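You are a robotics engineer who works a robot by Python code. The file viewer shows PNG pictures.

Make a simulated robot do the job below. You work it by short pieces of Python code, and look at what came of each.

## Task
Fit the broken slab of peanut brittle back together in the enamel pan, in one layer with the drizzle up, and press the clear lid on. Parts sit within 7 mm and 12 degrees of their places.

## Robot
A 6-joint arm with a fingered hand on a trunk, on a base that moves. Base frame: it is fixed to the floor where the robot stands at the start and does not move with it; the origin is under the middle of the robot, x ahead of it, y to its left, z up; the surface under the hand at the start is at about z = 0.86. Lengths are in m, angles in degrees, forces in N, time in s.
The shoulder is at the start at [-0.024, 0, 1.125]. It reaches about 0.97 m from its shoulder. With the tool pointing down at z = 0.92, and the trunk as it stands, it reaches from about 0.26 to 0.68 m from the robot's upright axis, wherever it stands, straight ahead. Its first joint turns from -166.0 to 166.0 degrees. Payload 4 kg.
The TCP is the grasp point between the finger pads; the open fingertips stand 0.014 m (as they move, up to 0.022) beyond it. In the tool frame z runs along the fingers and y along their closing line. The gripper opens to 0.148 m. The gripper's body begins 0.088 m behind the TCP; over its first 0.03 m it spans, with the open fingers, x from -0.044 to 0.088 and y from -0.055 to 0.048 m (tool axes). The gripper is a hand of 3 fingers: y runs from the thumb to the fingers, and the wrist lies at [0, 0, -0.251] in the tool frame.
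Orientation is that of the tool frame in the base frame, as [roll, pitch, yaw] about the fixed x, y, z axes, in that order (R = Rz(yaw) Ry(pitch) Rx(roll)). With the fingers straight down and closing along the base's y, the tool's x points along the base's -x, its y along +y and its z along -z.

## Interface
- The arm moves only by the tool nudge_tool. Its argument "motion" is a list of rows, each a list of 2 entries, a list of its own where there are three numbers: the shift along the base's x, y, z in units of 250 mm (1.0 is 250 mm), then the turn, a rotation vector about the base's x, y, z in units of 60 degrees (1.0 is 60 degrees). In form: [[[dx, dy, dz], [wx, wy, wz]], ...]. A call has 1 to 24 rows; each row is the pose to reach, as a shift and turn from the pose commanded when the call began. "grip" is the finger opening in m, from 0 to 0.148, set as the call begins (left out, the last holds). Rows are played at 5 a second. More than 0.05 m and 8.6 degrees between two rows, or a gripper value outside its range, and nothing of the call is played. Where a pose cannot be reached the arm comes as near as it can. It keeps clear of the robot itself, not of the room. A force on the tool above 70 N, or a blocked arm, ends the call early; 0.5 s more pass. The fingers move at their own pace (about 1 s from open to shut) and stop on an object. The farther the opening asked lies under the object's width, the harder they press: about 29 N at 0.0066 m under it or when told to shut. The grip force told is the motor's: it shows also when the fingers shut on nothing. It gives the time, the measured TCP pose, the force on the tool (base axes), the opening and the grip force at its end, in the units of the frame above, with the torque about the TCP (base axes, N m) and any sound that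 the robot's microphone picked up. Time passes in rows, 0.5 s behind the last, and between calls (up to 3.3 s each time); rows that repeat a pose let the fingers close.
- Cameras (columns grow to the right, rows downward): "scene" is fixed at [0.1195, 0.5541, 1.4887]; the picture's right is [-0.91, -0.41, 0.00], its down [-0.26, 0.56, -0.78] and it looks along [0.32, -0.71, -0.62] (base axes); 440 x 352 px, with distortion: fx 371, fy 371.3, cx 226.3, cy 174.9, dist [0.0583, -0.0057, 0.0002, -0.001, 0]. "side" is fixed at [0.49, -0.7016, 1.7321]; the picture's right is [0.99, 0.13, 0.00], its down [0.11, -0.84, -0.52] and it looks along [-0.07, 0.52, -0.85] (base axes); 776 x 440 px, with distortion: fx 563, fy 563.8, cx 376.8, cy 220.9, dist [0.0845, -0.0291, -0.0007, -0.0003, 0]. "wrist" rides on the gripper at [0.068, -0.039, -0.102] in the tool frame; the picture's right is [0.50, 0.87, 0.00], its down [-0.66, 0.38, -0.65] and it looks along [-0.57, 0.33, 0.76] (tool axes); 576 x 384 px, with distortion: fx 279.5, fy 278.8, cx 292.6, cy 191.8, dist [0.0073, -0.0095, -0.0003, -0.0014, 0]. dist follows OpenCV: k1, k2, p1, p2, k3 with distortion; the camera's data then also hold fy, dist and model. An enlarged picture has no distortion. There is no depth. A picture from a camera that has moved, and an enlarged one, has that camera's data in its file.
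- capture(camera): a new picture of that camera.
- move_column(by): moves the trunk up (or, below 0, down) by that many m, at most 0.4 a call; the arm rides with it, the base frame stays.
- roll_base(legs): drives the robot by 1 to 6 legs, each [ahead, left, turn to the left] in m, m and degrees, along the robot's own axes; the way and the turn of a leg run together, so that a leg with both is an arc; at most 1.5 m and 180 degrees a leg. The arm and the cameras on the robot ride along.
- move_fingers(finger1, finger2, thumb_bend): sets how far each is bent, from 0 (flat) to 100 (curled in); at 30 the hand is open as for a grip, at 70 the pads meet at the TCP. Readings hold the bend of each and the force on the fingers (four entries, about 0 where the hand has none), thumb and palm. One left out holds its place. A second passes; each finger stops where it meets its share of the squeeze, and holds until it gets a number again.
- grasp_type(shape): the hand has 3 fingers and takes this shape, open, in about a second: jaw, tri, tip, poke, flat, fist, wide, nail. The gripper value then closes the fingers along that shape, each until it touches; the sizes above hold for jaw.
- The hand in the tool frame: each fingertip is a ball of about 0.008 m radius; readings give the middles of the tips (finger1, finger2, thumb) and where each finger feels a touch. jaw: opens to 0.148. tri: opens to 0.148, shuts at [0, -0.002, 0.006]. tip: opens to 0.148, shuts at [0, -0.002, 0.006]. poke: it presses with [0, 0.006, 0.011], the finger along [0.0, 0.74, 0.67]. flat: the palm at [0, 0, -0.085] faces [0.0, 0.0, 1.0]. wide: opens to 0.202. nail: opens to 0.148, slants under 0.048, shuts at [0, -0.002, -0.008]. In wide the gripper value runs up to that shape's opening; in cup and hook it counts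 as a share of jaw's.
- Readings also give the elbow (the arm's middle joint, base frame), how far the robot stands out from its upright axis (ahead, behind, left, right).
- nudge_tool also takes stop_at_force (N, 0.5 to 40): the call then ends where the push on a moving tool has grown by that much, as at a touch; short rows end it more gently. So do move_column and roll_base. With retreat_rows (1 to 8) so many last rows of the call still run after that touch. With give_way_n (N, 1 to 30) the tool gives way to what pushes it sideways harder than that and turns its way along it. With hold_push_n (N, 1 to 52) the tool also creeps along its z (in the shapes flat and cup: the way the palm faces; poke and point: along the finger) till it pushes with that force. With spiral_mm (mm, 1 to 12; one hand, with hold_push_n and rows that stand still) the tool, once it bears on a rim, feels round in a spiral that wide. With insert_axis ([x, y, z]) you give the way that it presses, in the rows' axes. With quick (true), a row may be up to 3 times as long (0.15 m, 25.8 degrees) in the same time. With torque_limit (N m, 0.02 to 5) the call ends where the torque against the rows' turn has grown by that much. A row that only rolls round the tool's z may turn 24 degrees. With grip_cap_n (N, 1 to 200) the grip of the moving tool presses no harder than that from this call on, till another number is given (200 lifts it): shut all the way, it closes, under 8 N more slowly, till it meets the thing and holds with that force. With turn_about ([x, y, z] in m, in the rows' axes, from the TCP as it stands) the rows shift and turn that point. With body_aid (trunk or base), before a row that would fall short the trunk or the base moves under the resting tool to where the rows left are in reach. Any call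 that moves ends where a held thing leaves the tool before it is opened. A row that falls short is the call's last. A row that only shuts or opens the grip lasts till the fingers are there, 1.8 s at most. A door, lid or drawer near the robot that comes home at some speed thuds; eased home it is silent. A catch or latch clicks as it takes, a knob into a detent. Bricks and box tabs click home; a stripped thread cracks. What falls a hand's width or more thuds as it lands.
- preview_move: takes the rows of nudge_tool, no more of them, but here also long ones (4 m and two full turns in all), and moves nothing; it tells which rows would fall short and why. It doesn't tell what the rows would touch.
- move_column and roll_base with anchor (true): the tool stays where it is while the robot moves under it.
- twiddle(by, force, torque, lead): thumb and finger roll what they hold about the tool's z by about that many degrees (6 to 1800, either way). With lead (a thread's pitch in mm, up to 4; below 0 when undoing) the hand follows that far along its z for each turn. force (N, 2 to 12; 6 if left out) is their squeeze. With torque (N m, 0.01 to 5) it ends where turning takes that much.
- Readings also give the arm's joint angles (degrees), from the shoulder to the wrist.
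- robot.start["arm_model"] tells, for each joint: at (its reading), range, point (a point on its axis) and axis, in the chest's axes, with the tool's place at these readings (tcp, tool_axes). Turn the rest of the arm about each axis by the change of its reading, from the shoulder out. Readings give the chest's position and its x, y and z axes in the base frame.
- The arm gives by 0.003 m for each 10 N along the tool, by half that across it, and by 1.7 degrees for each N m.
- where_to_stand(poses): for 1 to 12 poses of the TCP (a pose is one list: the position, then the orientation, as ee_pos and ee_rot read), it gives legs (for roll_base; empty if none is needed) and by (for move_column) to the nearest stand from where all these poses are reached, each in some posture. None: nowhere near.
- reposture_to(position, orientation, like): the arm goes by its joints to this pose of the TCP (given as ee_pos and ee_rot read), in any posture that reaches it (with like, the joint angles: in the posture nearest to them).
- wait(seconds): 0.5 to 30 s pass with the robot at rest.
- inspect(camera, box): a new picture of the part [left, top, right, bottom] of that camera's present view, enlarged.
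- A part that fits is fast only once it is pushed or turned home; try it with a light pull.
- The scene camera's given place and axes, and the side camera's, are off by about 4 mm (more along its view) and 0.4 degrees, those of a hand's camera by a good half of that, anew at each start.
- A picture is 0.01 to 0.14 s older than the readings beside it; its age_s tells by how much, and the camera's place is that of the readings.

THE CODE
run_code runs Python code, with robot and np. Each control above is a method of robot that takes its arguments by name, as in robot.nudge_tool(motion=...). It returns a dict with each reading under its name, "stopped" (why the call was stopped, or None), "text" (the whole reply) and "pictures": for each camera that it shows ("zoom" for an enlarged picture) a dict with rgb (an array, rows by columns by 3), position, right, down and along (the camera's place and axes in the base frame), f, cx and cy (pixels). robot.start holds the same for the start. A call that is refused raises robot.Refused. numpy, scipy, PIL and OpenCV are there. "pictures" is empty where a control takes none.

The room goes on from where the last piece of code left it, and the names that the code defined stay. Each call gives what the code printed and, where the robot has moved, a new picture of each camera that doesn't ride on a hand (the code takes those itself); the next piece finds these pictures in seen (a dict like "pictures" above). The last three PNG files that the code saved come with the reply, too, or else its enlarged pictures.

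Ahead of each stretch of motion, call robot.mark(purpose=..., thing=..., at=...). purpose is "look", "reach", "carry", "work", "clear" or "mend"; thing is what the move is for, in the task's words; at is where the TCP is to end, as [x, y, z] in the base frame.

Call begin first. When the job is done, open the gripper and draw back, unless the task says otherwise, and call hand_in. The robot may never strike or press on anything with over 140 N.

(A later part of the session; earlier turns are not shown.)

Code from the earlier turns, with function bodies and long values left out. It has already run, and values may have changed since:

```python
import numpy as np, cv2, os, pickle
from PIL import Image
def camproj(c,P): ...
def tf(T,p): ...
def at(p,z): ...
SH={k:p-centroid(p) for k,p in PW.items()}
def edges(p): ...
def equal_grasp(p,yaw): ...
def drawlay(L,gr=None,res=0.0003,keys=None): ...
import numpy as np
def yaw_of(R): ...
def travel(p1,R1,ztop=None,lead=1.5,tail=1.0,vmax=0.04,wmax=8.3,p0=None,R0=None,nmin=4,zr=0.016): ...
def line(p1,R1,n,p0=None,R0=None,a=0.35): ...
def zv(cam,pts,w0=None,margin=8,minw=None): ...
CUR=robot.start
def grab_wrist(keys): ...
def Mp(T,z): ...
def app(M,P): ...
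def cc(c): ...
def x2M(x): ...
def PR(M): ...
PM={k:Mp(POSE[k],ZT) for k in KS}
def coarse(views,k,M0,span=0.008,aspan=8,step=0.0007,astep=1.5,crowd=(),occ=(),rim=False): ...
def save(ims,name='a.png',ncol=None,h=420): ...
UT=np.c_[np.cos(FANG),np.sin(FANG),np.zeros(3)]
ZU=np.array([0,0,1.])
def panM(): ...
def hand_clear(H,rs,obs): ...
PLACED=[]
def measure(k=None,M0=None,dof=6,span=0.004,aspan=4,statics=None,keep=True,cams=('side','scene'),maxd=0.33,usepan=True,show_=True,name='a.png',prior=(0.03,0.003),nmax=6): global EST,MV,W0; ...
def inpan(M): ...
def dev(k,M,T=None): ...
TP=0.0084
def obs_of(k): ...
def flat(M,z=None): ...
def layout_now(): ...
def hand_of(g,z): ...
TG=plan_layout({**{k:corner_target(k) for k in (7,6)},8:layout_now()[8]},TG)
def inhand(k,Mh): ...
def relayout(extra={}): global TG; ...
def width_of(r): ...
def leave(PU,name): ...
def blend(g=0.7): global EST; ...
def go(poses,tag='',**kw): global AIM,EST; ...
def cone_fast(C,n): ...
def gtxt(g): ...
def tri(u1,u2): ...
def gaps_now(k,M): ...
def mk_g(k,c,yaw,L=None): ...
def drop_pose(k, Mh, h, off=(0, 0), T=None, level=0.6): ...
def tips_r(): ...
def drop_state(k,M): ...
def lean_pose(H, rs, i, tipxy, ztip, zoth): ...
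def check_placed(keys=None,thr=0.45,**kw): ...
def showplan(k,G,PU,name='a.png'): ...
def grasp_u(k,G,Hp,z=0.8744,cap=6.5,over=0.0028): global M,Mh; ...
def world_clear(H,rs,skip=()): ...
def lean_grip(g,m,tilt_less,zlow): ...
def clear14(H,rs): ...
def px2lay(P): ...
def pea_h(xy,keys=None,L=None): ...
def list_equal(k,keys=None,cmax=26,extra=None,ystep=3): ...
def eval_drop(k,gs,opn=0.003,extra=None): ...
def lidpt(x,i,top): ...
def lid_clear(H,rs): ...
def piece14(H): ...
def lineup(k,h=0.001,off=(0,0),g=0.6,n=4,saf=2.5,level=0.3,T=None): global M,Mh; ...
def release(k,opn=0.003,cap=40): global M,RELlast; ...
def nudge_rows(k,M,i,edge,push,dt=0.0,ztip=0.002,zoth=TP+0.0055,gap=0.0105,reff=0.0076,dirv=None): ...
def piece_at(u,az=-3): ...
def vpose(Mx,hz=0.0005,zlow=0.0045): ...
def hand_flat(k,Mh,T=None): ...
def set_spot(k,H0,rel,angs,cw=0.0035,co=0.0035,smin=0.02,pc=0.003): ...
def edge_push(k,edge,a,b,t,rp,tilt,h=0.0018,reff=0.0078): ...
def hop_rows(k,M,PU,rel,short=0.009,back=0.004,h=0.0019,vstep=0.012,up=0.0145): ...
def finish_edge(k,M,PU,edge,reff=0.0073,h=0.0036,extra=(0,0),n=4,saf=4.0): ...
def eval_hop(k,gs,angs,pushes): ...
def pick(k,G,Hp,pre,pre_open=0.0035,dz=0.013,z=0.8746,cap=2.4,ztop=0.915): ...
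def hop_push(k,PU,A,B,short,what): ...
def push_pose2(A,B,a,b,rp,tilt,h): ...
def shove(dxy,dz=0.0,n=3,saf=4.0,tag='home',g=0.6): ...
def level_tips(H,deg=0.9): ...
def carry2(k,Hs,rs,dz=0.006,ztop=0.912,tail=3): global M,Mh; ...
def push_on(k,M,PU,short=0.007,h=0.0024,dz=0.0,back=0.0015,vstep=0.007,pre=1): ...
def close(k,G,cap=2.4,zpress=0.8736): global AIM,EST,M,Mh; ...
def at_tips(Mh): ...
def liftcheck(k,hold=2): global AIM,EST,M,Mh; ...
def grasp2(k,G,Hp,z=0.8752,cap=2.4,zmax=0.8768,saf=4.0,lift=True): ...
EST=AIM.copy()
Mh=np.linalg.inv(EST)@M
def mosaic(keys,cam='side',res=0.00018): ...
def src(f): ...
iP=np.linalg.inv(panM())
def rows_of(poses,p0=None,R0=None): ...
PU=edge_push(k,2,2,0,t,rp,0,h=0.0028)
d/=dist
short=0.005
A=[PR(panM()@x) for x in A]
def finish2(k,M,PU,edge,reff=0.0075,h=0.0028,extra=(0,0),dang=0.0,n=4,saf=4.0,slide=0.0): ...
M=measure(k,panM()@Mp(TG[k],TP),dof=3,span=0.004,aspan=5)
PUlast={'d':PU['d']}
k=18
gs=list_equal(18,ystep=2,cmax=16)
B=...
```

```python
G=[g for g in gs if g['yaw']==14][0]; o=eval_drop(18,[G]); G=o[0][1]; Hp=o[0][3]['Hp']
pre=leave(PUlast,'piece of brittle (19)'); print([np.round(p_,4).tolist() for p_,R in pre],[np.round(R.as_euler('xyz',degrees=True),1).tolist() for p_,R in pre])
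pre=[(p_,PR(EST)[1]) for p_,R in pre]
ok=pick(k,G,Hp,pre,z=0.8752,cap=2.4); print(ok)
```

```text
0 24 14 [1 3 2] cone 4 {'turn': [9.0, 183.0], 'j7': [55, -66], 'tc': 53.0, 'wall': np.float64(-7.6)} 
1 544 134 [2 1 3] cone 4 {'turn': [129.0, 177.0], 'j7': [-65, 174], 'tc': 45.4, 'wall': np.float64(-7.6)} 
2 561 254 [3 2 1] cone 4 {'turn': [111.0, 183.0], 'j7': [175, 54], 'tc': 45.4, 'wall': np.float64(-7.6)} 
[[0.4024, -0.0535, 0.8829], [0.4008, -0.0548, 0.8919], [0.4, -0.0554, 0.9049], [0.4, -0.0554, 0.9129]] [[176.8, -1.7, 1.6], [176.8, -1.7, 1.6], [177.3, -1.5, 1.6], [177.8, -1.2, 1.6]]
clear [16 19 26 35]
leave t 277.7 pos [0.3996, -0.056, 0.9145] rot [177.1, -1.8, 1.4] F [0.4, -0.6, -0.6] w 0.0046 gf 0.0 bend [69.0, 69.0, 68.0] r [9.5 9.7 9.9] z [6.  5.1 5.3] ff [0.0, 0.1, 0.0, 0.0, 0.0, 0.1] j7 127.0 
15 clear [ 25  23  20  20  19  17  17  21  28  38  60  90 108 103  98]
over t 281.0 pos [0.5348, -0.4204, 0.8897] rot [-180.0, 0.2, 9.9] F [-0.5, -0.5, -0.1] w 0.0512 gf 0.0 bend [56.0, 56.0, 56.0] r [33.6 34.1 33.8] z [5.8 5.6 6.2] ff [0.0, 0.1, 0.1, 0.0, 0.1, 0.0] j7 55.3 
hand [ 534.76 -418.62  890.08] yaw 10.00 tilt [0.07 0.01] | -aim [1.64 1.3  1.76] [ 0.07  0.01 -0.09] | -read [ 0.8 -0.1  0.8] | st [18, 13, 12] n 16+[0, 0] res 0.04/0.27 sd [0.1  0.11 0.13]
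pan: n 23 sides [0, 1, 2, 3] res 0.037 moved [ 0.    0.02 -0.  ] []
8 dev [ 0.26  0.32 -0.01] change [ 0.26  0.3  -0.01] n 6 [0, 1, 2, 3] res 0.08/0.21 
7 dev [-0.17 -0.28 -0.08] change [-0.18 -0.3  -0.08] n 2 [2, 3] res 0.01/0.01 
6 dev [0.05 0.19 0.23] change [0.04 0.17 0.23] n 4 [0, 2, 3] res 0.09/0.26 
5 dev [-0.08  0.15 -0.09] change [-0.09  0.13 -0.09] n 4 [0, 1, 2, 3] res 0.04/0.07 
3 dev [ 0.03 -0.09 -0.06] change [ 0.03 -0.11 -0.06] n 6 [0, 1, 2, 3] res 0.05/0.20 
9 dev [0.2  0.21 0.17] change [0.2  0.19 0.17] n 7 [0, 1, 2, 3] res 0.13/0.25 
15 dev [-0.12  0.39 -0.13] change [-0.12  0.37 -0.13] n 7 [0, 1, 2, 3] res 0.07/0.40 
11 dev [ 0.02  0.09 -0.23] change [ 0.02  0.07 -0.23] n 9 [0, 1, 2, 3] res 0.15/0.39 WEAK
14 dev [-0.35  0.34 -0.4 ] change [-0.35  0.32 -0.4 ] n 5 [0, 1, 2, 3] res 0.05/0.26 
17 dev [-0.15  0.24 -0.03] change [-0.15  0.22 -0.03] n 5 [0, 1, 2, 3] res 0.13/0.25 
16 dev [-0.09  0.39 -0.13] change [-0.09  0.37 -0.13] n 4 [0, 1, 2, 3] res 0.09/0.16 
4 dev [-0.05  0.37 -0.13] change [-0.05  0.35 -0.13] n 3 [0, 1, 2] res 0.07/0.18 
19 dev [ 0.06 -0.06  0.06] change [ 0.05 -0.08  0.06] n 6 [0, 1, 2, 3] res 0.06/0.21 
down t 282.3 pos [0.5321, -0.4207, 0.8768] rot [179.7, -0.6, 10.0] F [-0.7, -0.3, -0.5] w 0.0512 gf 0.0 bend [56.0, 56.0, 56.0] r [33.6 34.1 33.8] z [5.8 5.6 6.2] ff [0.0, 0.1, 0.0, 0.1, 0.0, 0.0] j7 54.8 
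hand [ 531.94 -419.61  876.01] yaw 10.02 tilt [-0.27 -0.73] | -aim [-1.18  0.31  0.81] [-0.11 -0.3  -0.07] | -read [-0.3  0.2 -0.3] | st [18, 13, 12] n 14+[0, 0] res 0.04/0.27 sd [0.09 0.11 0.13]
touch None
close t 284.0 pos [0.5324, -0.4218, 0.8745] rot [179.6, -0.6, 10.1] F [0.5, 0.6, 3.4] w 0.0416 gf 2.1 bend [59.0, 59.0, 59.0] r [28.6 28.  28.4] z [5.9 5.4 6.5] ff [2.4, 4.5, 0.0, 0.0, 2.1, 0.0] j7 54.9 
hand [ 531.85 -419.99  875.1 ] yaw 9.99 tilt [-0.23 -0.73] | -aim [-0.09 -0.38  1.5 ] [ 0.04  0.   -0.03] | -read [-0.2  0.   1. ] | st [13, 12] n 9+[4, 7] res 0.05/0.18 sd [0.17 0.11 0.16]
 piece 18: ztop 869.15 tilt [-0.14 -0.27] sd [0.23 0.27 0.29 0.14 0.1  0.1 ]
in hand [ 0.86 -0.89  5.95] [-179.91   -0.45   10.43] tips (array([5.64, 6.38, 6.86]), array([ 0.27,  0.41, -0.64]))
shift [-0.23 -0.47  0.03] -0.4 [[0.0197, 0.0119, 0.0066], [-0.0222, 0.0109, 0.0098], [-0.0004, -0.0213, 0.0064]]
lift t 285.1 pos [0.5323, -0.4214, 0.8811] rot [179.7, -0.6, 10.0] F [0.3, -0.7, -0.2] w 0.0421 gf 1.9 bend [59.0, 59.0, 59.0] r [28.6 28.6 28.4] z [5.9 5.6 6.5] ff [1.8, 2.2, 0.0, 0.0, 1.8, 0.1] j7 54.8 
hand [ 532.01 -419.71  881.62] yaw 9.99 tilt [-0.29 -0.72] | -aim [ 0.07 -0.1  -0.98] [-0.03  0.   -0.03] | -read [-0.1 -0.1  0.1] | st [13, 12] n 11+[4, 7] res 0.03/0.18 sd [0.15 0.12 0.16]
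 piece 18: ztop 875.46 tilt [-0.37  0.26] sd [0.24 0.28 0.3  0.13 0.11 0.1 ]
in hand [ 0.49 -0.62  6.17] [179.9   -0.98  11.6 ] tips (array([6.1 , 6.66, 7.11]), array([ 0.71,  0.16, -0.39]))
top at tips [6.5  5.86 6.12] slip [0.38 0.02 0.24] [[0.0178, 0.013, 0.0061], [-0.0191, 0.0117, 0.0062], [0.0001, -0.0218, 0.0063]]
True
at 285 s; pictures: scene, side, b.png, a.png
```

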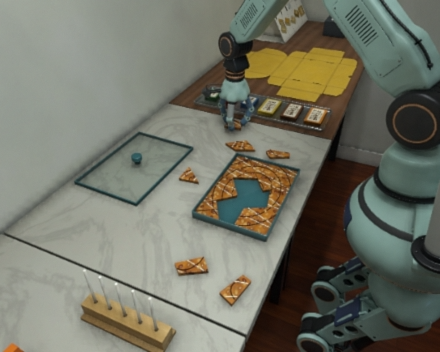

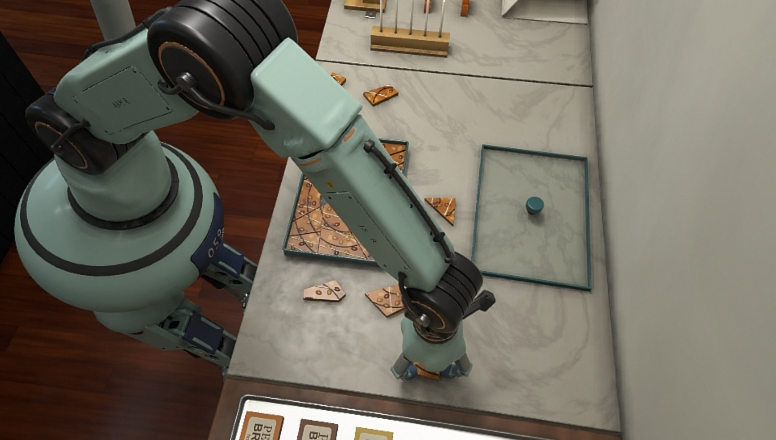

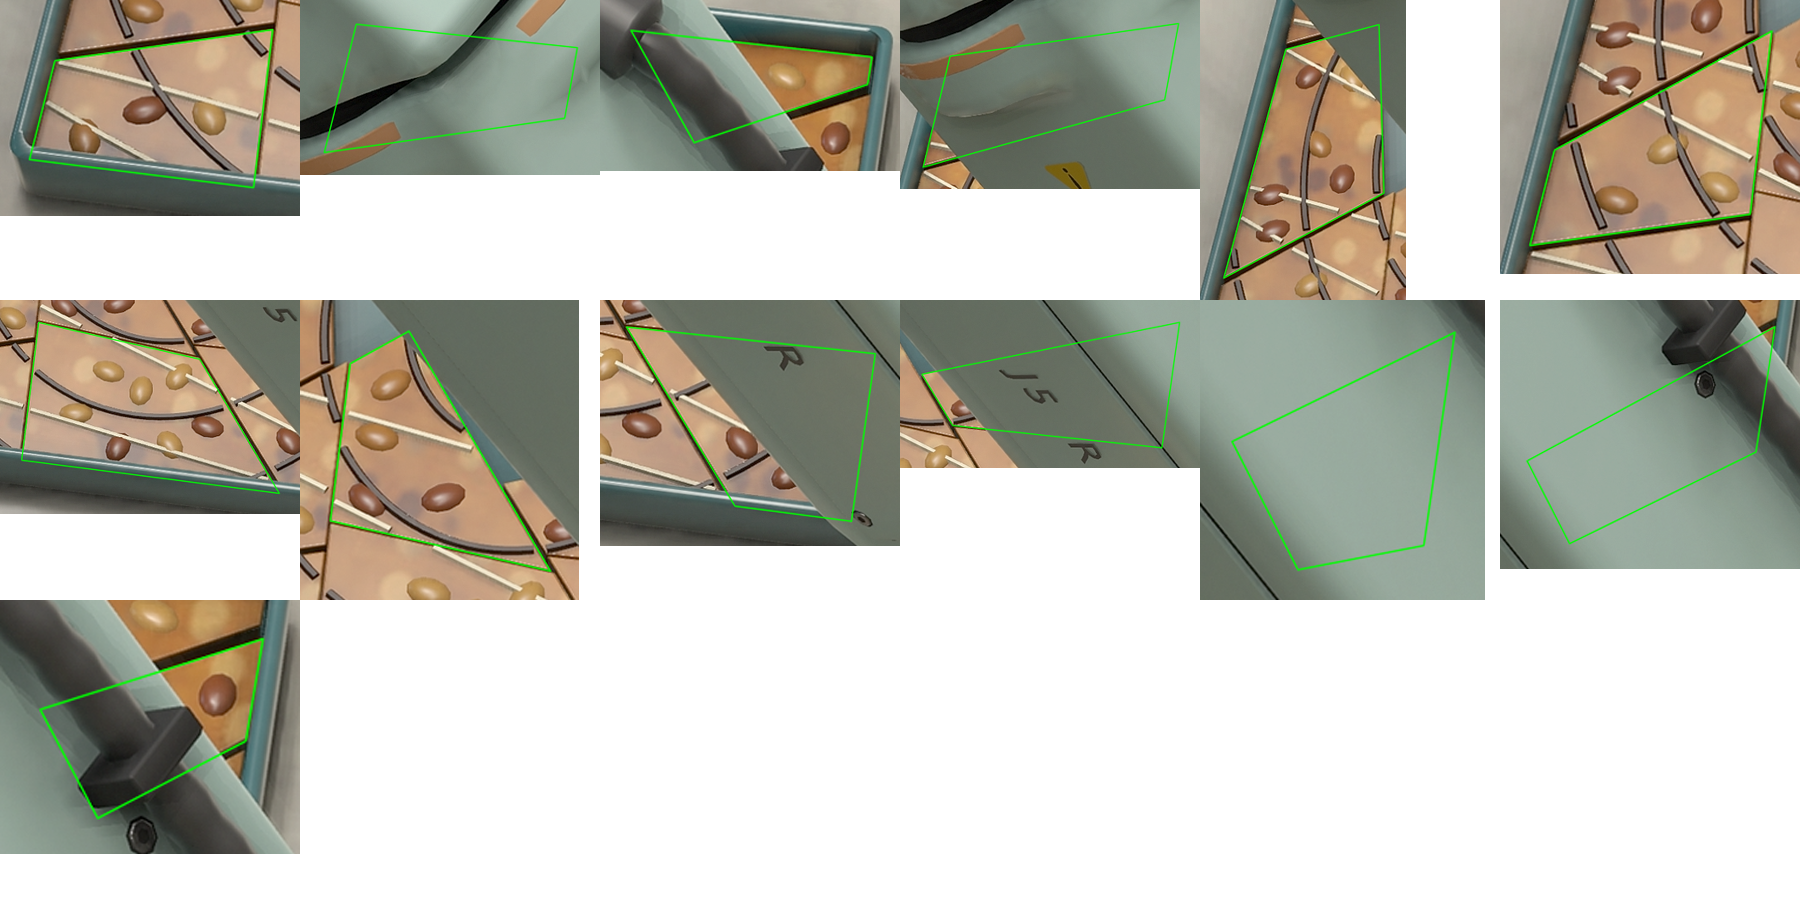

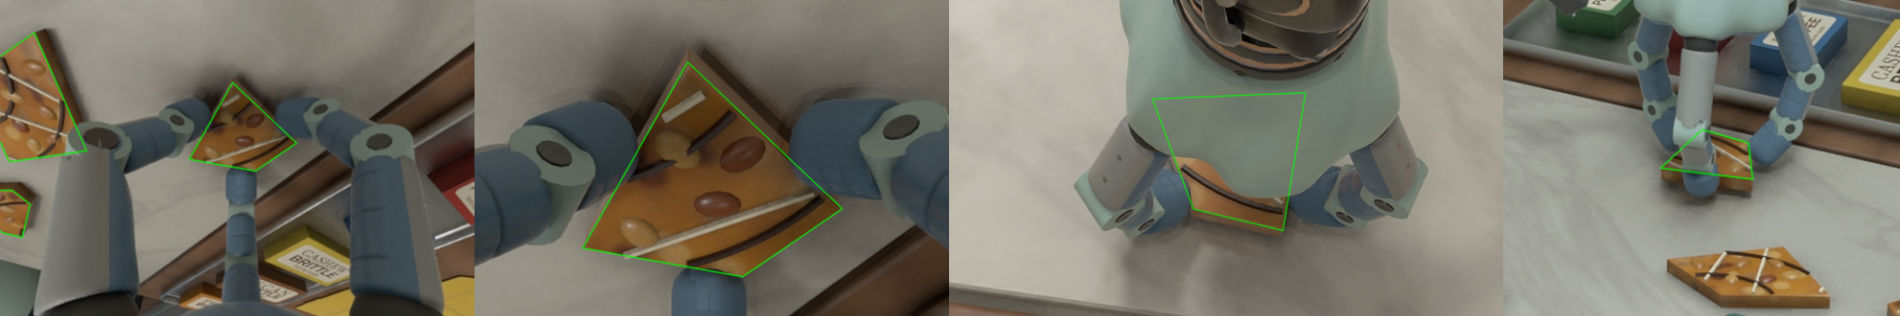

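```python
Mh0=Mh.copy(); M=measure(k,lambda E:E@Mh,show_=False); Mh=np.linalg.inv(EST)@M; inhand(k,Mh); print(np.round(at_tips(Mh),2),np.round(at_tips(Mh)-at_tips(Mh0),2))
u18=np.array([np.cos(np.radians(106)),np.sin(np.radians(106))]); off18=u18*0.017
Hs=drop_pose(k,Mh,0.002,off=off18); H=iP@Hs; B=app(H,UT*tips_r()[:,None]+ZU*0.006)
print('wall',round(hand_clear(H,tips_r()+0.004,[])[0].min()*1000,1),np.round((B[:,2]-0.008-TP)*1000,1),np.round(pea_h(B[:,:2])*1000,1),gaps_now(k,Hs@Mh))
p1,R1=PR(Hs); p0,R0=PR(EST)
path=travel(p1+[0,0,0.004],R1,ztop=0.912,lead=1.0,tail=3,p0=p0,R0=R0,zr=0.011,wmax=12,vmax=0.045)
print(len(path),[round(yaw_of(R)) for p,R in path]); print(robot.preview_move(motion=rows_of(path,p0,R0))['text'][:300])
```

```text
hand [ 532.03 -419.72  881.64] yaw 9.99 tilt [-0.29 -0.72] | -aim [ 0.09 -0.11 -0.96] [-0.02  0.   -0.03] | -read [-0.1 -0.1  0.3] | st [13, 12] n 11+[4, 7] res 0.04/0.19 sd [0.16 0.12 0.17]
 piece 18: ztop 875.46 tilt [-0.38  0.24] sd [0.24 0.3  0.31 0.13 0.11 0.1 ]
in hand [ 0.45 -0.64  6.18] [179.88  -0.96  11.64] tips (array([6.16, 6.62, 7.09]), array([ 0.71,  0.17, -0.37]))
[6.5  5.87 6.14] [-0.    0.01  0.02]
wall 6.2 [2.8 2.3 2.5] [0.7 0.  0. ] ({}, {('y', -1): [18.26, 17.95]})
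21 [10, 14, 25, 37, 49, 61, 73, 85, 97, 109, 120, 132, 144, 156, 168, -180, -169, -165, -165, -165, -165]
every row is in reach
fingertips at the last pose, as now bent (base frame): [[0.353, -0.033, 0.888], [0.401, -0.02, 0.887], [0.388, -0.067, 0.888]]
at 285 s; pictures: scene, side, 2409_zoom.png, 2410_zoom.png, 2411_zoom.png
```

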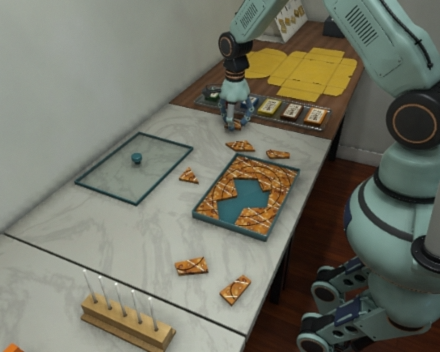

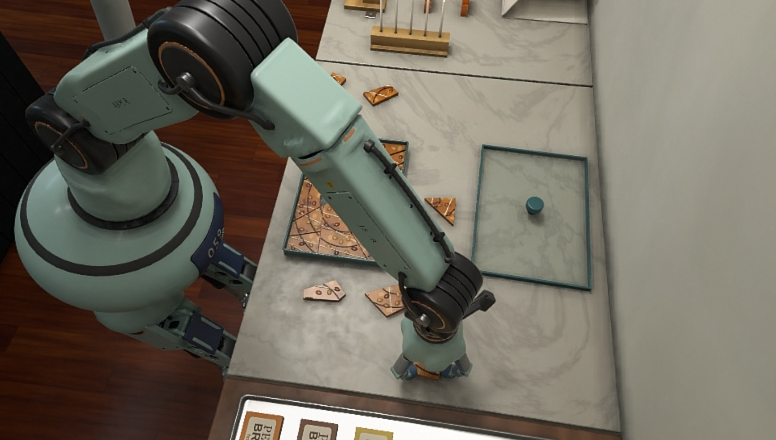

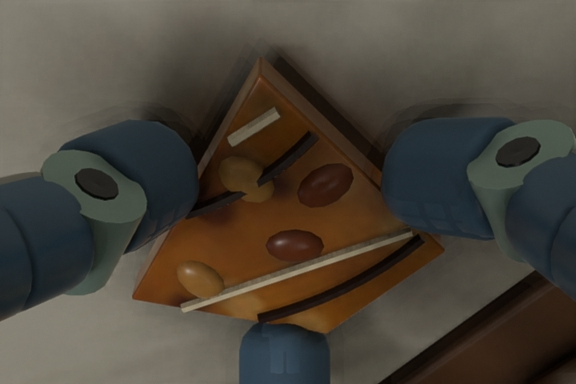

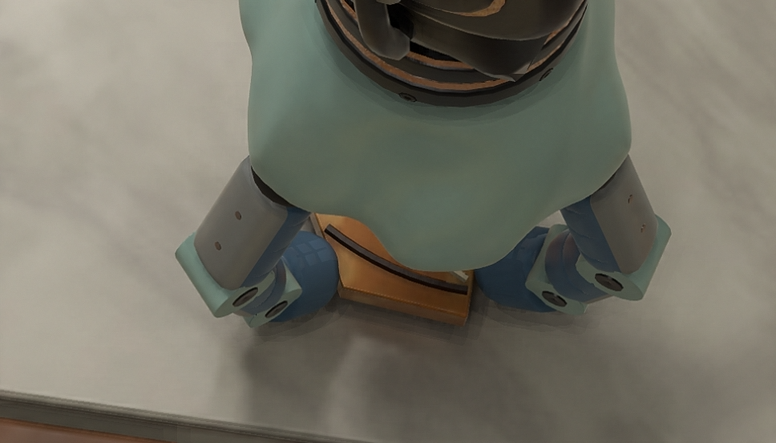

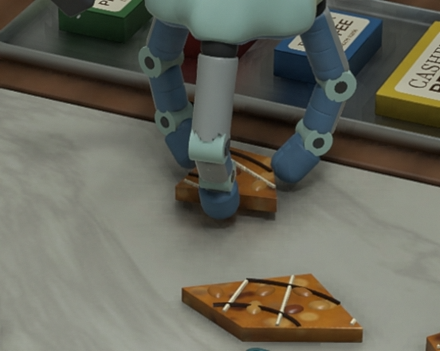

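```python
print(carry2(k,Hs,tips_r(),dz=0.003,ztop=0.910)); drop_state(k,M); print(np.round(at_tips(Mh),2))
```

```text
21 clear [ 98 101  93  72  49  29  16  12  12  12  13  13  13  14  19  28  26  21
  20  13  10]
carry t 288.5 pos [0.4166, -0.1311, 0.9113] rot [-179.3, 0.2, 151.0] F [-0.4, 0.3, -0.8] w 0.0286 gf 2.9 bend [62.0, 62.0, 62.0] r [21.9 21.9 23.3] z [5.9 6.2 6.9] ff [0.0, 0.0, 0.1, 0.0, 0.1, 0.0] j7 -42.7 STOP stopped in row 15: the held thing left the tool; the commanded pose is now the measured one
hand [ 416.75 -129.73  910.33] yaw 151.07 tilt [-0.75  0.08] | -aim [ 36.69 -91.04  17.76] [ -0.86  -0.8  -44.01] | -read [ 0.6 -0.6 -0.8] | st [16, 4, 17, 19, 14, 6] n 23+[1, 2] res 0.05/0.24 sd [0.08 0.1  0.08]
 piece 18: ztop 903.69 tilt [-1.69 -0.24] sd [1.73 1.69 1.01 0.43 0.87 1.23]
in hand [-0.38 -4.56  6.7 ] [-179.48   -0.84   10.46] tips (array([ 1.25,  0.6 , -1.95]), array([ 1.22,  0.44, -0.41]))
[-40.6  110.61 -42.83] ({17: np.float64(-3.08), 16: np.float64(-32.21), 4: np.float64(-13.47)}, {('y', -1): [126.32, 104.1]})
False
dev [-40.6  110.61 -42.83] underside over tops [22.1 21.3 22.3 23.3] tips over tops [23.1 23.3 23.6] 
  gaps ({17: np.float64(-3.08), 16: np.float64(-32.21), 4: np.float64(-13.47)}, {('y', -1): [126.32, 104.1]}) hand to wall 16.5
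[7.01 6.68 6.57]
at 289 s; pictures: scene, side, a.png
```

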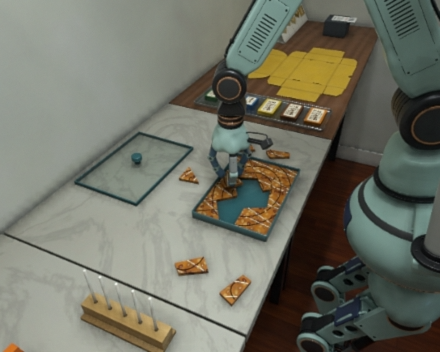

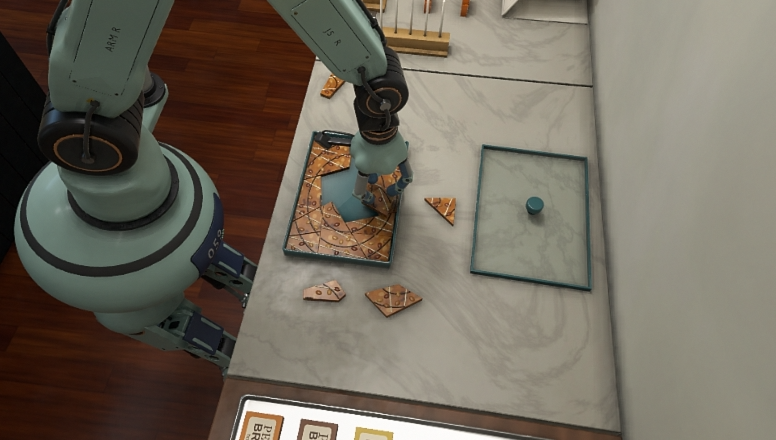

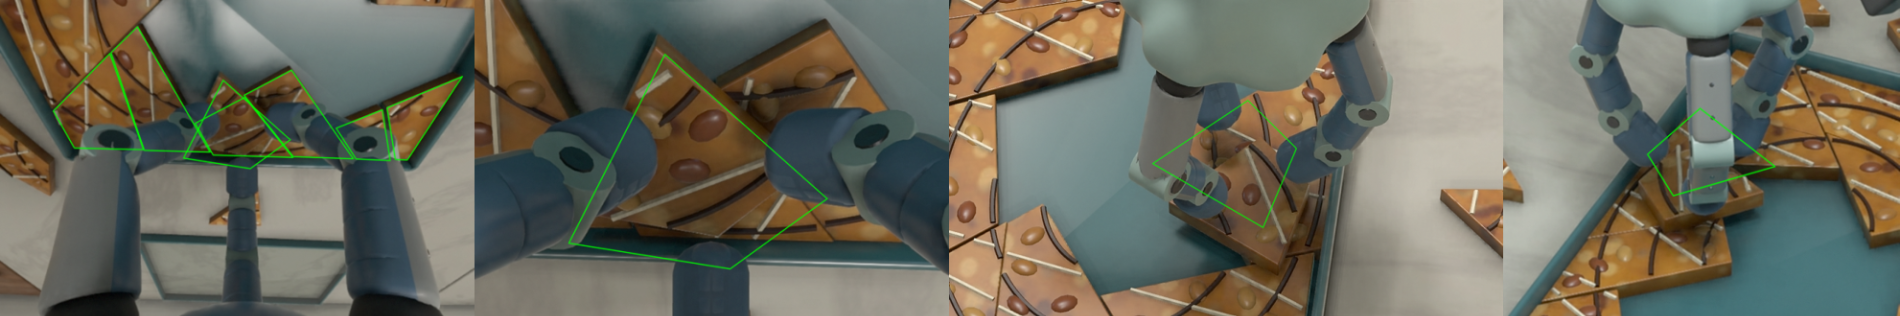

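```python
pts=app(panM(),np.array([[-0.11,-0.05,0.01],[0.0,-0.05,0.01],[0.0,0.07,0.01],[-0.11,0.07,0.01]]))
v1=zv('side',pts); v2=zv('scene',pts); r=robot.inspect(camera='wrist',box=[170,50,410,210]); v3=r['pictures']['zoom']
save([v1['rgb'],v2['rgb']],'a.png',h=700); Image.fromarray(cv2.resize(v3['rgb'],None,fx=2,fy=2,interpolation=cv2.INTER_CUBIC)).save('b.png')
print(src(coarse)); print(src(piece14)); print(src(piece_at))
```

```text
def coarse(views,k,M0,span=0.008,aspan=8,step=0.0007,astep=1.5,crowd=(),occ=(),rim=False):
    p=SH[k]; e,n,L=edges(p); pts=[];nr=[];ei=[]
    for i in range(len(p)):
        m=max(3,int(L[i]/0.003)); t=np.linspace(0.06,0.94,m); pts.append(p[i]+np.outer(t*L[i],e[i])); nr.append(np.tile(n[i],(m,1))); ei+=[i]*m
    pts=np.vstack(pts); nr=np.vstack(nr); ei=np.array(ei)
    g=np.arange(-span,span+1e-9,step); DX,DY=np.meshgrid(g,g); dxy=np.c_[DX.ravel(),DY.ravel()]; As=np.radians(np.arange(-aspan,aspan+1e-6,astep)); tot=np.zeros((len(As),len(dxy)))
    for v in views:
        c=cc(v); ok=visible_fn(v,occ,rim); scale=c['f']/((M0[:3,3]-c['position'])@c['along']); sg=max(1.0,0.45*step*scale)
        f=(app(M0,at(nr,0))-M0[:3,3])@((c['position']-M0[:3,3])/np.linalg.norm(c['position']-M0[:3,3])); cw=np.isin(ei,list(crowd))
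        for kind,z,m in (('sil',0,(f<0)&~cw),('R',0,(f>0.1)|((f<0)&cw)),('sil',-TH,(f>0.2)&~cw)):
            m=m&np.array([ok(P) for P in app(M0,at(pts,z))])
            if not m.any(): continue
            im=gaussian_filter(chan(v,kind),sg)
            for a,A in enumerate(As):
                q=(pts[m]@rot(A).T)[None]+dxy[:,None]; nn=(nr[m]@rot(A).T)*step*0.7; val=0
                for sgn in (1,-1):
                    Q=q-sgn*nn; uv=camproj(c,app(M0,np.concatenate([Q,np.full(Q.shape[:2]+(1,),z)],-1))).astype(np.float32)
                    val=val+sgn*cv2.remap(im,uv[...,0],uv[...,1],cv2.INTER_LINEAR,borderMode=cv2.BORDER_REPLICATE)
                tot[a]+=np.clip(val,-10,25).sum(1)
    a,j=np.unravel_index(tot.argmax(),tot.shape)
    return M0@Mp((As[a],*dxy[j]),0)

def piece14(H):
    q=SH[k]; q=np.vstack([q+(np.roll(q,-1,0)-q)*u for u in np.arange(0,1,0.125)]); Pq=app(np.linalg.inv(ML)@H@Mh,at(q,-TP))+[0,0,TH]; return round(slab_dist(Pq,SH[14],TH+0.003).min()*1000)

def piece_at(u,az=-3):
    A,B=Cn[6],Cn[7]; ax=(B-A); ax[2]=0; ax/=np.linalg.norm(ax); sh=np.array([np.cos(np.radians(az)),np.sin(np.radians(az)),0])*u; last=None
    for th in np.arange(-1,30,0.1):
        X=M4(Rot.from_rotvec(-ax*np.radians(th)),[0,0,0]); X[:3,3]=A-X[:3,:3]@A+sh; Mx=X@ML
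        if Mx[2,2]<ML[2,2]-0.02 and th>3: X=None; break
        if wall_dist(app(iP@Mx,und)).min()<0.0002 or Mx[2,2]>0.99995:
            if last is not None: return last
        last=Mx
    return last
at 289 s; pictures: a.png, b.png
```

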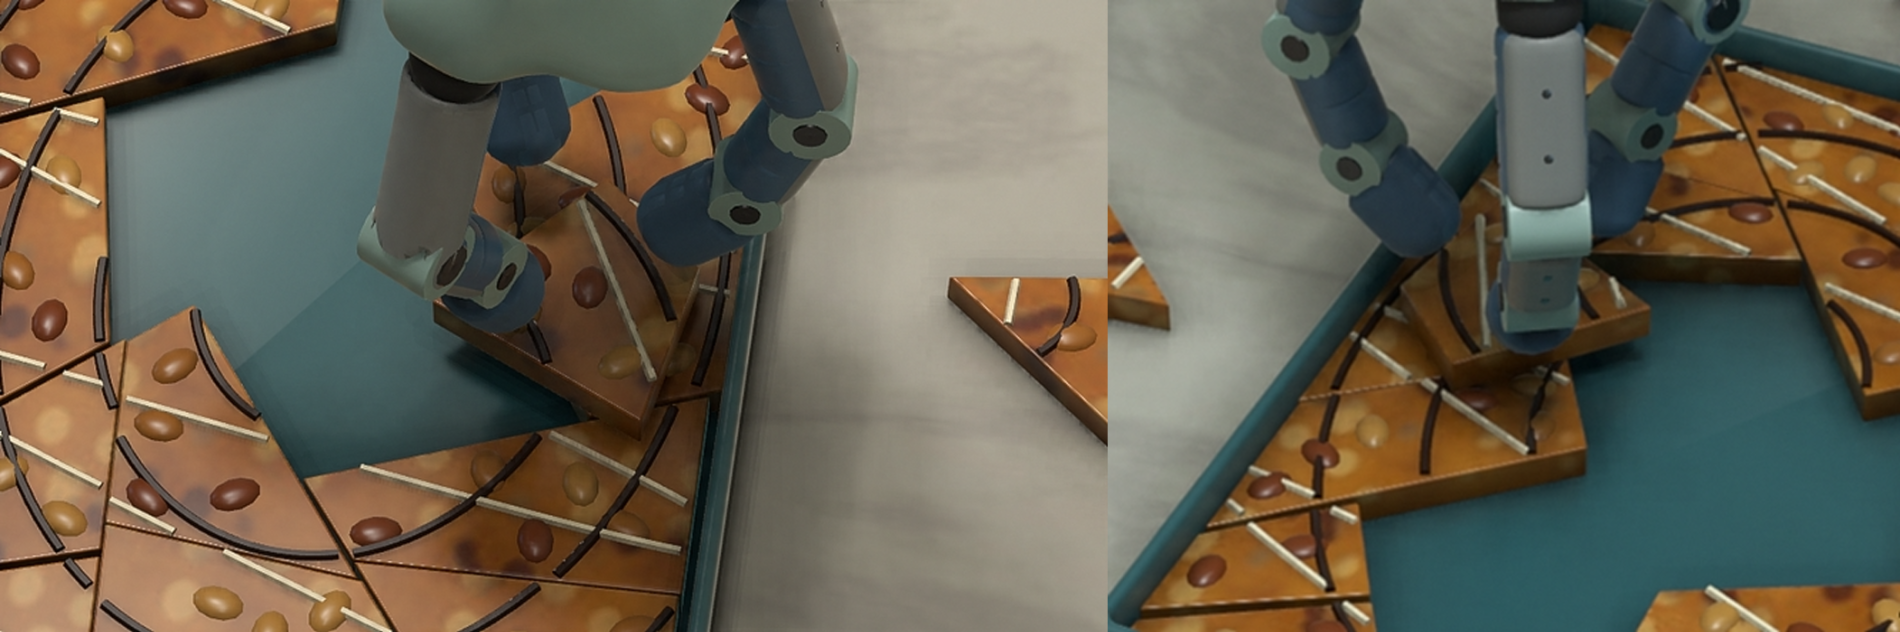

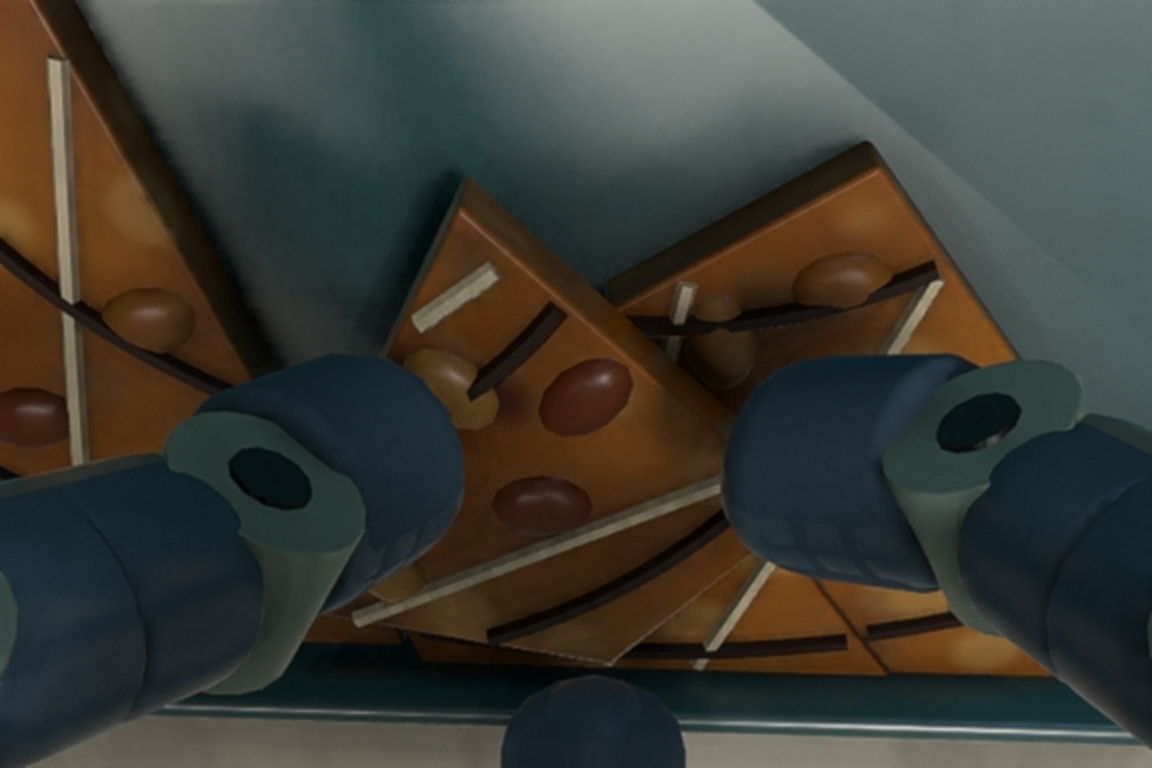

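```python
from scipy.optimize import least_squares
print(np.round(tf(TG[18],SH[18])*1000,1), v1['rgb'].shape, v2['rgb'].shape, v3['rgb'].shape)
s1=v1['rgb'].shape[0]/632; s2=v2['rgb'].shape[0]/632
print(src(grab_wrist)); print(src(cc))
obs=[(cc(v1),2,np.array([433,301])*s1),(cc(v1),3,np.array([641,422])*s1),(cc(v1),0,np.array([698,275])*s1),(cc(v1),1,np.array([610,180])*s1),
     (cc(v2),2,np.array([1650-1108,308])*s2),(cc(v2),3,np.array([1450-1108,366])*s2),(cc(v2),0,np.array([1400-1108,290])*s2)]
M0=M.copy(); M0[2,3]=0.884
def res_(x):
    Mx=M0@x2M(x); return np.concatenate([camproj(c,app(Mx,at(SH[18][i:i+1],0)))[0]-uv for c,i,uv in obs])
sol=least_squares(res_,np.zeros(6)); M18=M0@x2M(sol.x); print(np.round(sol.fun,1)); print(np.round(app(iP@M18,at(SH[18],0))*1000,1))
Mn=measure(18,M18,dof=6,span=0.001,aspan=1.5); print(np.round(app(iP@Mn,at(SH[18],0))*1000,1))
```

```text
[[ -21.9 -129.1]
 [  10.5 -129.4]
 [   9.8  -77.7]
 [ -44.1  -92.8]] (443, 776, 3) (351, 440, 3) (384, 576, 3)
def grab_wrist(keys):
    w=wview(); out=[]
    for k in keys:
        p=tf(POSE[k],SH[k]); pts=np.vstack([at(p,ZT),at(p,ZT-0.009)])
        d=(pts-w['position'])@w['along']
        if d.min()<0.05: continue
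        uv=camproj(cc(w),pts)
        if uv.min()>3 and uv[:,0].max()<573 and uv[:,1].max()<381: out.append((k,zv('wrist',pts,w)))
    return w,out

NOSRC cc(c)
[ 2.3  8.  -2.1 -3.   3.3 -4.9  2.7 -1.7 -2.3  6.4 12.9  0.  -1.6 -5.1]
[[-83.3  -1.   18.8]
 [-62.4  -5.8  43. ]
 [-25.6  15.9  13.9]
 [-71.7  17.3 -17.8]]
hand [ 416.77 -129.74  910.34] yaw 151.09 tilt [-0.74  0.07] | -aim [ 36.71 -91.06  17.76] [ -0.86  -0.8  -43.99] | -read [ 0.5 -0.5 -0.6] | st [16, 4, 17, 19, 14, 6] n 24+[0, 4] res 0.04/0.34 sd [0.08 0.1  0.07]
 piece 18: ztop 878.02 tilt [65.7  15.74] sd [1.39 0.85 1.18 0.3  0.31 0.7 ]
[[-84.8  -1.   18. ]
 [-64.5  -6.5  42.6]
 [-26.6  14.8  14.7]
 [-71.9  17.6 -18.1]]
at 289 s; pictures: a.png
```

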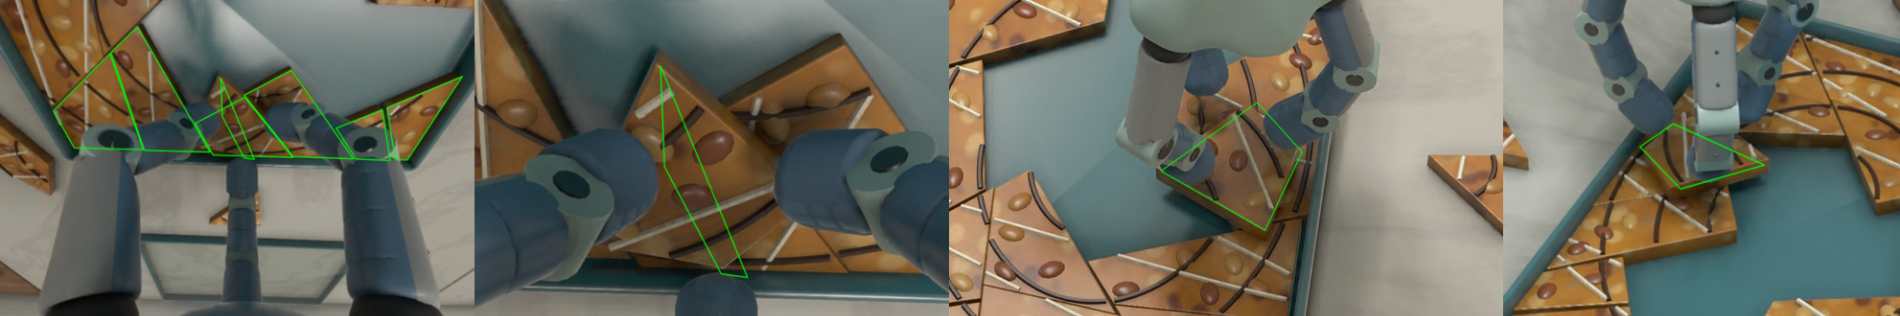

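```python
obs[5]=(obs[5][0],1,obs[5][2])
sol=least_squares(res_,np.zeros(6)); M18=M0@x2M(sol.x); print(np.round(sol.fun,1)); print(np.round(app(iP@M18,at(SH[18],0))*1000,1))
Mn=measure(18,M18,dof=6,span=0.001,aspan=1.5); print(np.round(app(iP@Mn,at(SH[18],0))*1000,1))
check_placed(name='b.png',thr=1.0)
```

```text
[-0.4 -0.5 -0.6  1.2  1.4 -1.2 -1.1  0.6 -0.6 -0.4  0.   1.  -0.4 -0.7]
[[-82.8  -1.   16.6]
 [-59.1 -23.   16.8]
 [-24.8  15.6  18.2]
 [-74.8  40.8  17.3]]
hand [ 416.79 -129.81  910.31] yaw 151.10 tilt [-0.72  0.07] | -aim [ 36.73 -91.12  17.74] [ -0.83  -0.79 -43.98] | -read [ 0.5 -0.6 -0.6] | st [16, 4, 17, 19, 14, 6] n 24+[3, 8] res 0.05/0.33 sd [0.08 0.09 0.07]
 piece 18: ztop 882.87 tilt [-0.17  0.08] sd [0.42 0.3  0.3  0.12 0.12 0.15]
[[-82.4  -1.4  18.2]
 [-58.6 -23.3  18.2]
 [-24.4  15.6  18.3]
 [-74.6  40.5  18.3]]
pan: n 25 sides [0, 1, 2, 3] res 0.039 moved [ 0.03  0.02 -0.02] []
8 dev [ 0.24  0.36 -0.01] change [ 0.25  0.3  -0.03] n 6 [0, 1, 2, 3] res 0.08/0.21 
7 dev [-0.03 -0.08  0.08] change [-0.11 -0.14  0.06] n 5 [0, 1, 2, 3] res 0.04/0.12 
6 dev [-0.02  0.5   0.1 ] change [-0.1   0.48  0.08] n 3 [0, 1, 3] res 0.02/0.05 
5 dev [ 0.01  0.04 -0.03] change [-0.05 -0.02 -0.05] n 7 [0, 1, 2, 3] res 0.09/0.23 
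3 dev [ 0.05 -0.07 -0.01] change [ 0.02 -0.14 -0.03] n 6 [0, 1, 2, 3] res 0.04/0.24 
9 dev [0.2  0.26 0.2 ] change [0.19 0.2  0.18] n 7 [0, 1, 2, 3] res 0.13/0.24 
15 dev [-0.13  0.41 -0.08] change [-0.13  0.37 -0.1 ] n 7 [0, 1, 2, 3] res 0.08/0.37 
11 dev [ 0.02  0.12 -0.15] change [ 0.01  0.07 -0.17] n 9 [0, 1, 2, 3] res 0.15/0.38 
14 dev [-0.37  0.2  -0.18] change [-0.37  0.18 -0.2 ] n 5 [0, 1, 3] res 0.06/0.34 
17 dev [-0.09  0.11  0.14] change [-0.1   0.09  0.12] n 6 [0, 1, 2, 3] res 0.05/0.15 
16 dev [-0.16  0.34 -0.01] change [-0.2   0.33 -0.03] n 4 [0, 1, 2, 3] res 0.03/0.27 
4 dev [ 0.07  0.3  -0.23] change [ 0.02  0.28 -0.25] n 3 [0, 1, 2] res 0.05/0.18 
19 dev [ 0.1  -0.1  -0.01] change [ 0.03 -0.11 -0.03] n 4 [0, 1, 2, 3] res 0.06/0.18
at 289 s; pictures: a.png, b.png
```

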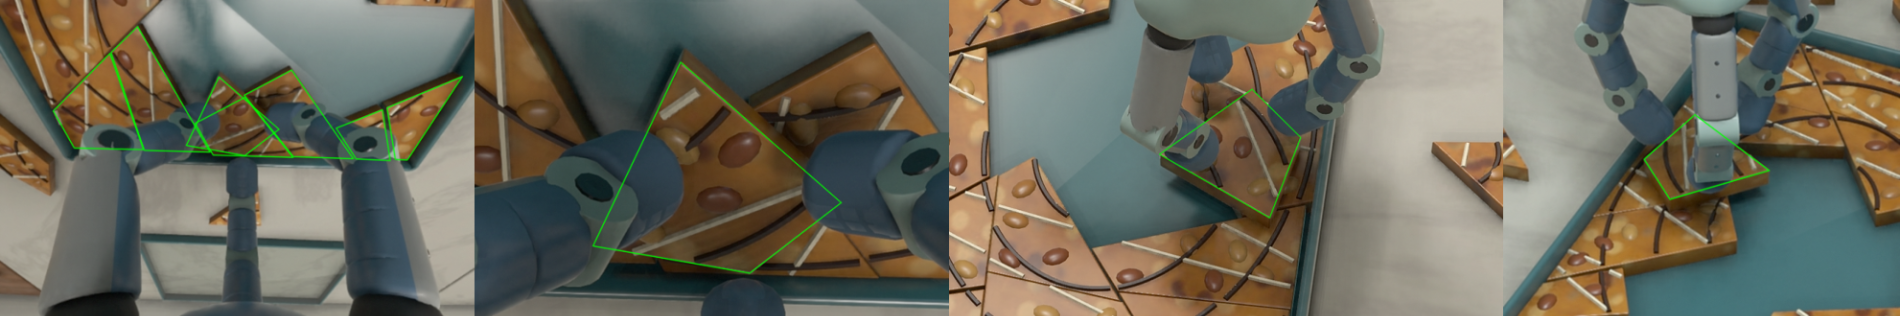

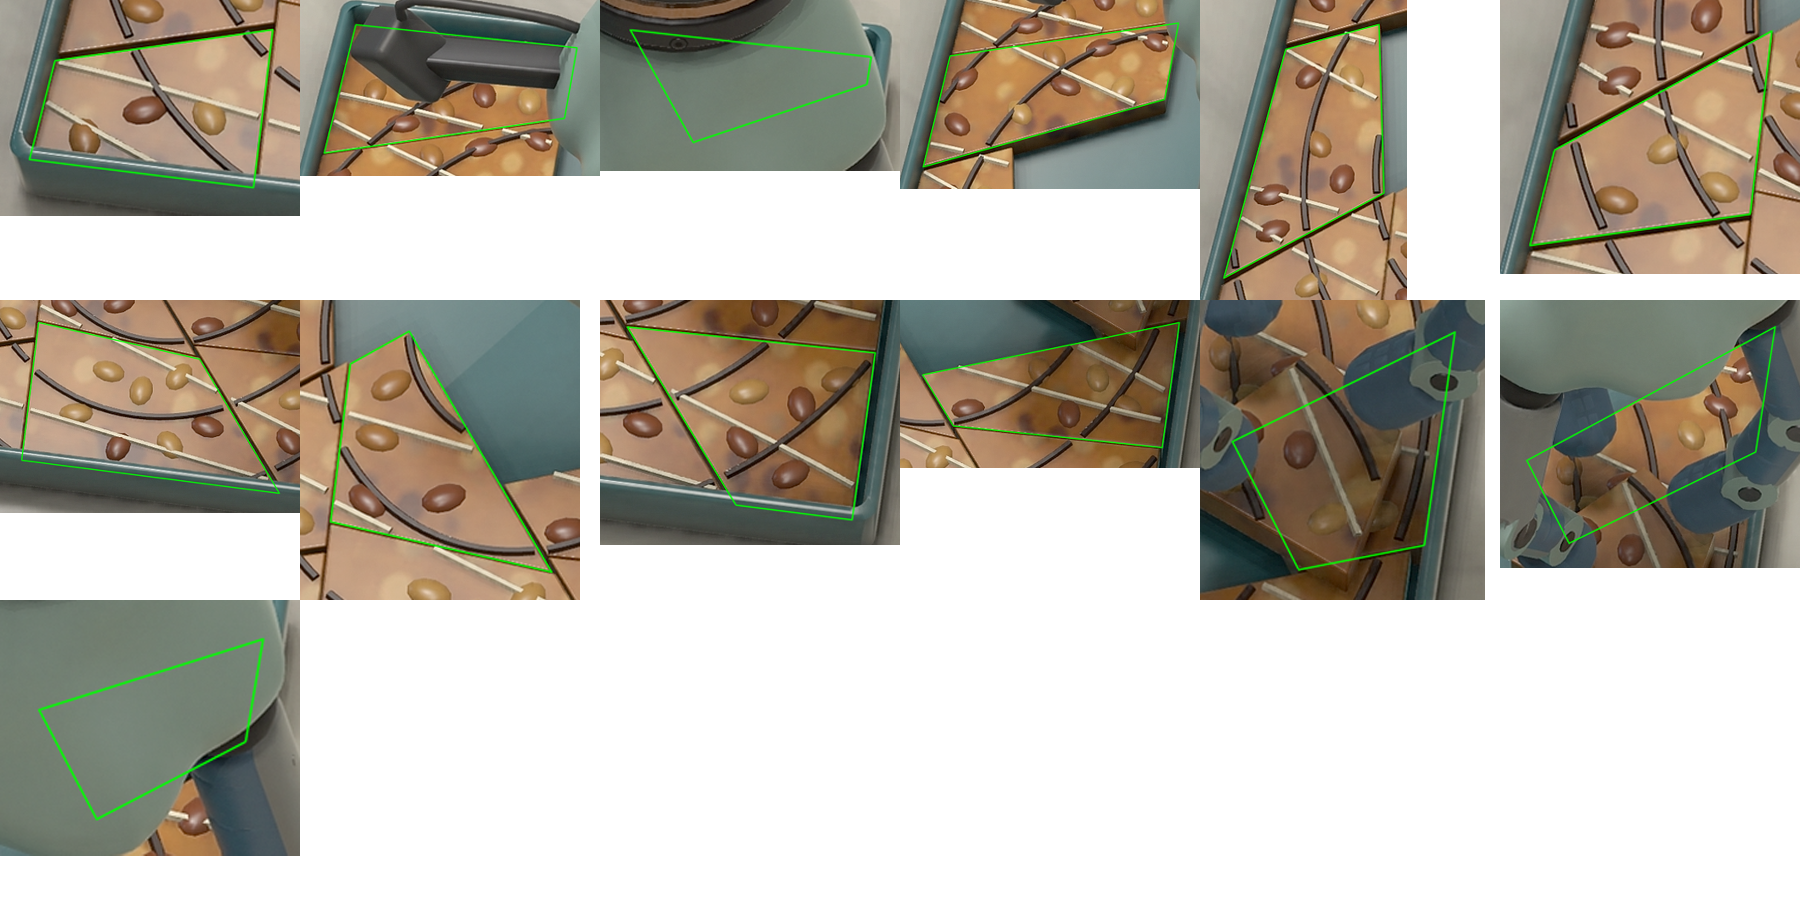

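```python
M18=Mn.copy(); T18=inpan(M18); print(T18, np.degrees(T18[0]-TG[18][0]))
Lx=dict(layout_now()); Lx[18]=tuple(T18); p=tf(T18,SH[18]); cand=[]
for y in range(0,120,3):
    g=equal_grasp(p,np.radians(y))
    if g is None or g['marg'].min()<0.003: continue
    g=mk_g(18,g['c'],y,Lx); g['cone']=cone_fast(g['C'][None],g['n'][None])[0]
    if g['cone']>35: continue
    H0=hand_of(g,0.0142+0.0088); w=hand_clear(H0,g['r']+0.003,[])[0]
    print(gtxt(g),'wall',np.round(w*1000,1),'tips',np.round(g['B']*1000).tolist(),'pea',np.round(pea_h(g['B'])*1000,1)); cand.append(g)
Image.fromarray(drawlay(Lx,keys=PLACED+[18],res=0.0004)).save('a.png')
```

```text
(np.float64(-0.664866471344445), np.float64(-0.05817974640479112), np.float64(0.009284185644828663)) -42.00436091416682
yaw 9 r [33. 33. 33.] edges [1 0 2] inc [20.  8. 35.] marg [15.  4.  7.] cone 22 bary [0.41 0.36 0.23] wall [57.6 -7.2 16.3] tips [[-28.0, -1.0], [-85.0, -10.0], [-64.0, 44.0]] pea [0.  0.  1.9]
yaw 12 r [34. 34. 34.] edges [1 0 2] inc [23.  5. 38.] marg [12.  5.  6.] cone 25 bary [0.39 0.38 0.23] wall [59.4 -5.7 14.8] tips [[-26.0, 1.0], [-84.0, -11.0], [-66.0, 45.0]] pea [0.  0.  2.1]
yaw 15 r [35. 35. 35.] edges [1 0 2] inc [26.  2. 41.] marg [9. 7. 5.] cone 30 bary [0.37 0.4  0.22] wall [61.2 -4.1 13.4] tips [[-25.0, 3.0], [-82.0, -12.0], [-67.0, 46.0]] pea [0.  0.  2.1]
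yaw 72 r [32. 32. 32.] edges [2 1 3] inc [22. 37.  7.] marg [13.  5. 17.] cone 34 bary [0.36 0.23 0.41] wall [52.6 32.8 -9.1] tips [[-32.0, 28.0], [-50.0, -25.0], [-87.0, 17.0]] pea [0.  3.2 2.2]
yaw 75 r [32. 32. 32.] edges [2 1 3] inc [19. 34.  4.] marg [15.  6. 15.] cone 26 bary [0.37 0.23 0.4 ] wall [50.4 34.1 -9.1] tips [[-34.0, 29.0], [-48.0, -24.0], [-87.0, 15.0]] pea [0.  3.1 1.9]
yaw 78 r [31. 31. 31.] edges [2 1 3] inc [16. 31.  1.] marg [17.  8. 14.] cone 22 bary [0.38 0.24 0.38] wall [48.3 35.4 -9.1] tips [[-36.0, 30.0], [-47.0, -23.0], [-88.0, 14.0]] pea [0.  2.9 1.4]
yaw 81 r [31. 31. 31.] edges [2 1 3] inc [13. 28.  2.] marg [19.  9. 12.] cone 18 bary [0.39 0.25 0.36] wall [46.2 36.6 -9.1] tips [[-38.0, 31.0], [-46.0, -22.0], [-88.0, 12.0]] pea [0.  2.5 0.8]
yaw 84 r [31. 31. 31.] edges [2 1 3] inc [10. 25.  5.] marg [21. 11. 11.] cone 14 bary [0.4  0.26 0.34] wall [44.2 37.8 -9.1] tips [[-40.0, 32.0], [-45.0, -20.0], [-88.0, 11.0]] pea [0.  2.  0.1]
yaw 87 r [30. 30. 30.] edges [2 1 3] inc [ 7. 22.  8.] marg [23. 12.  9.] cone 10 bary [0.41 0.27 0.33] wall [42.2 39.  -9.1] tips [[-42.0, 33.0], [-44.0, -19.0], [-88.0, 9.0]] pea [0.  2.5 0. ]
yaw 90 r [30. 30. 30.] edges [2 1 3] inc [ 4. 19. 11.] marg [25. 14.  8.] cone 6 bary [0.41 0.28 0.31] wall [40.2 40.2 -9.1] tips [[-44.0, 34.0], [-43.0, -18.0], [-89.0, 8.0]] pea [0.  2.9 0. ]
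yaw 93 r [30. 30. 30.] edges [2 1 3] inc [ 1. 16. 14.] marg [27. 15.  7.] cone 2 bary [0.41 0.3  0.29] wall [38.2 41.3 -9.1] tips [[-45.0, 35.0], [-43.0, -17.0], [-89.0, 6.0]] pea [0.  3.1 0. ]
yaw 96 r [30. 30. 30.] edges [2 1 3] inc [ 2. 13. 17.] marg [27. 17.  5.] cone 4 bary [0.41 0.32 0.28] wall [36.2 42.4 -9.1] tips [[-47.0, 36.0], [-42.0, -16.0], [-89.0, 5.0]] pea [0.  3.3 0. ]
yaw 99 r [30. 30. 30.] edges [2 1 3] inc [ 5. 10. 20.] marg [25. 18.  4.] cone 8 bary [0.4  0.33 0.26] wall [34.2 43.6 -9.1] tips [[-49.0, 37.0], [-41.0, -15.0], [-90.0, 4.0]] pea [0.  3.3 0. ]
at 289 s; pictures: a.png
```

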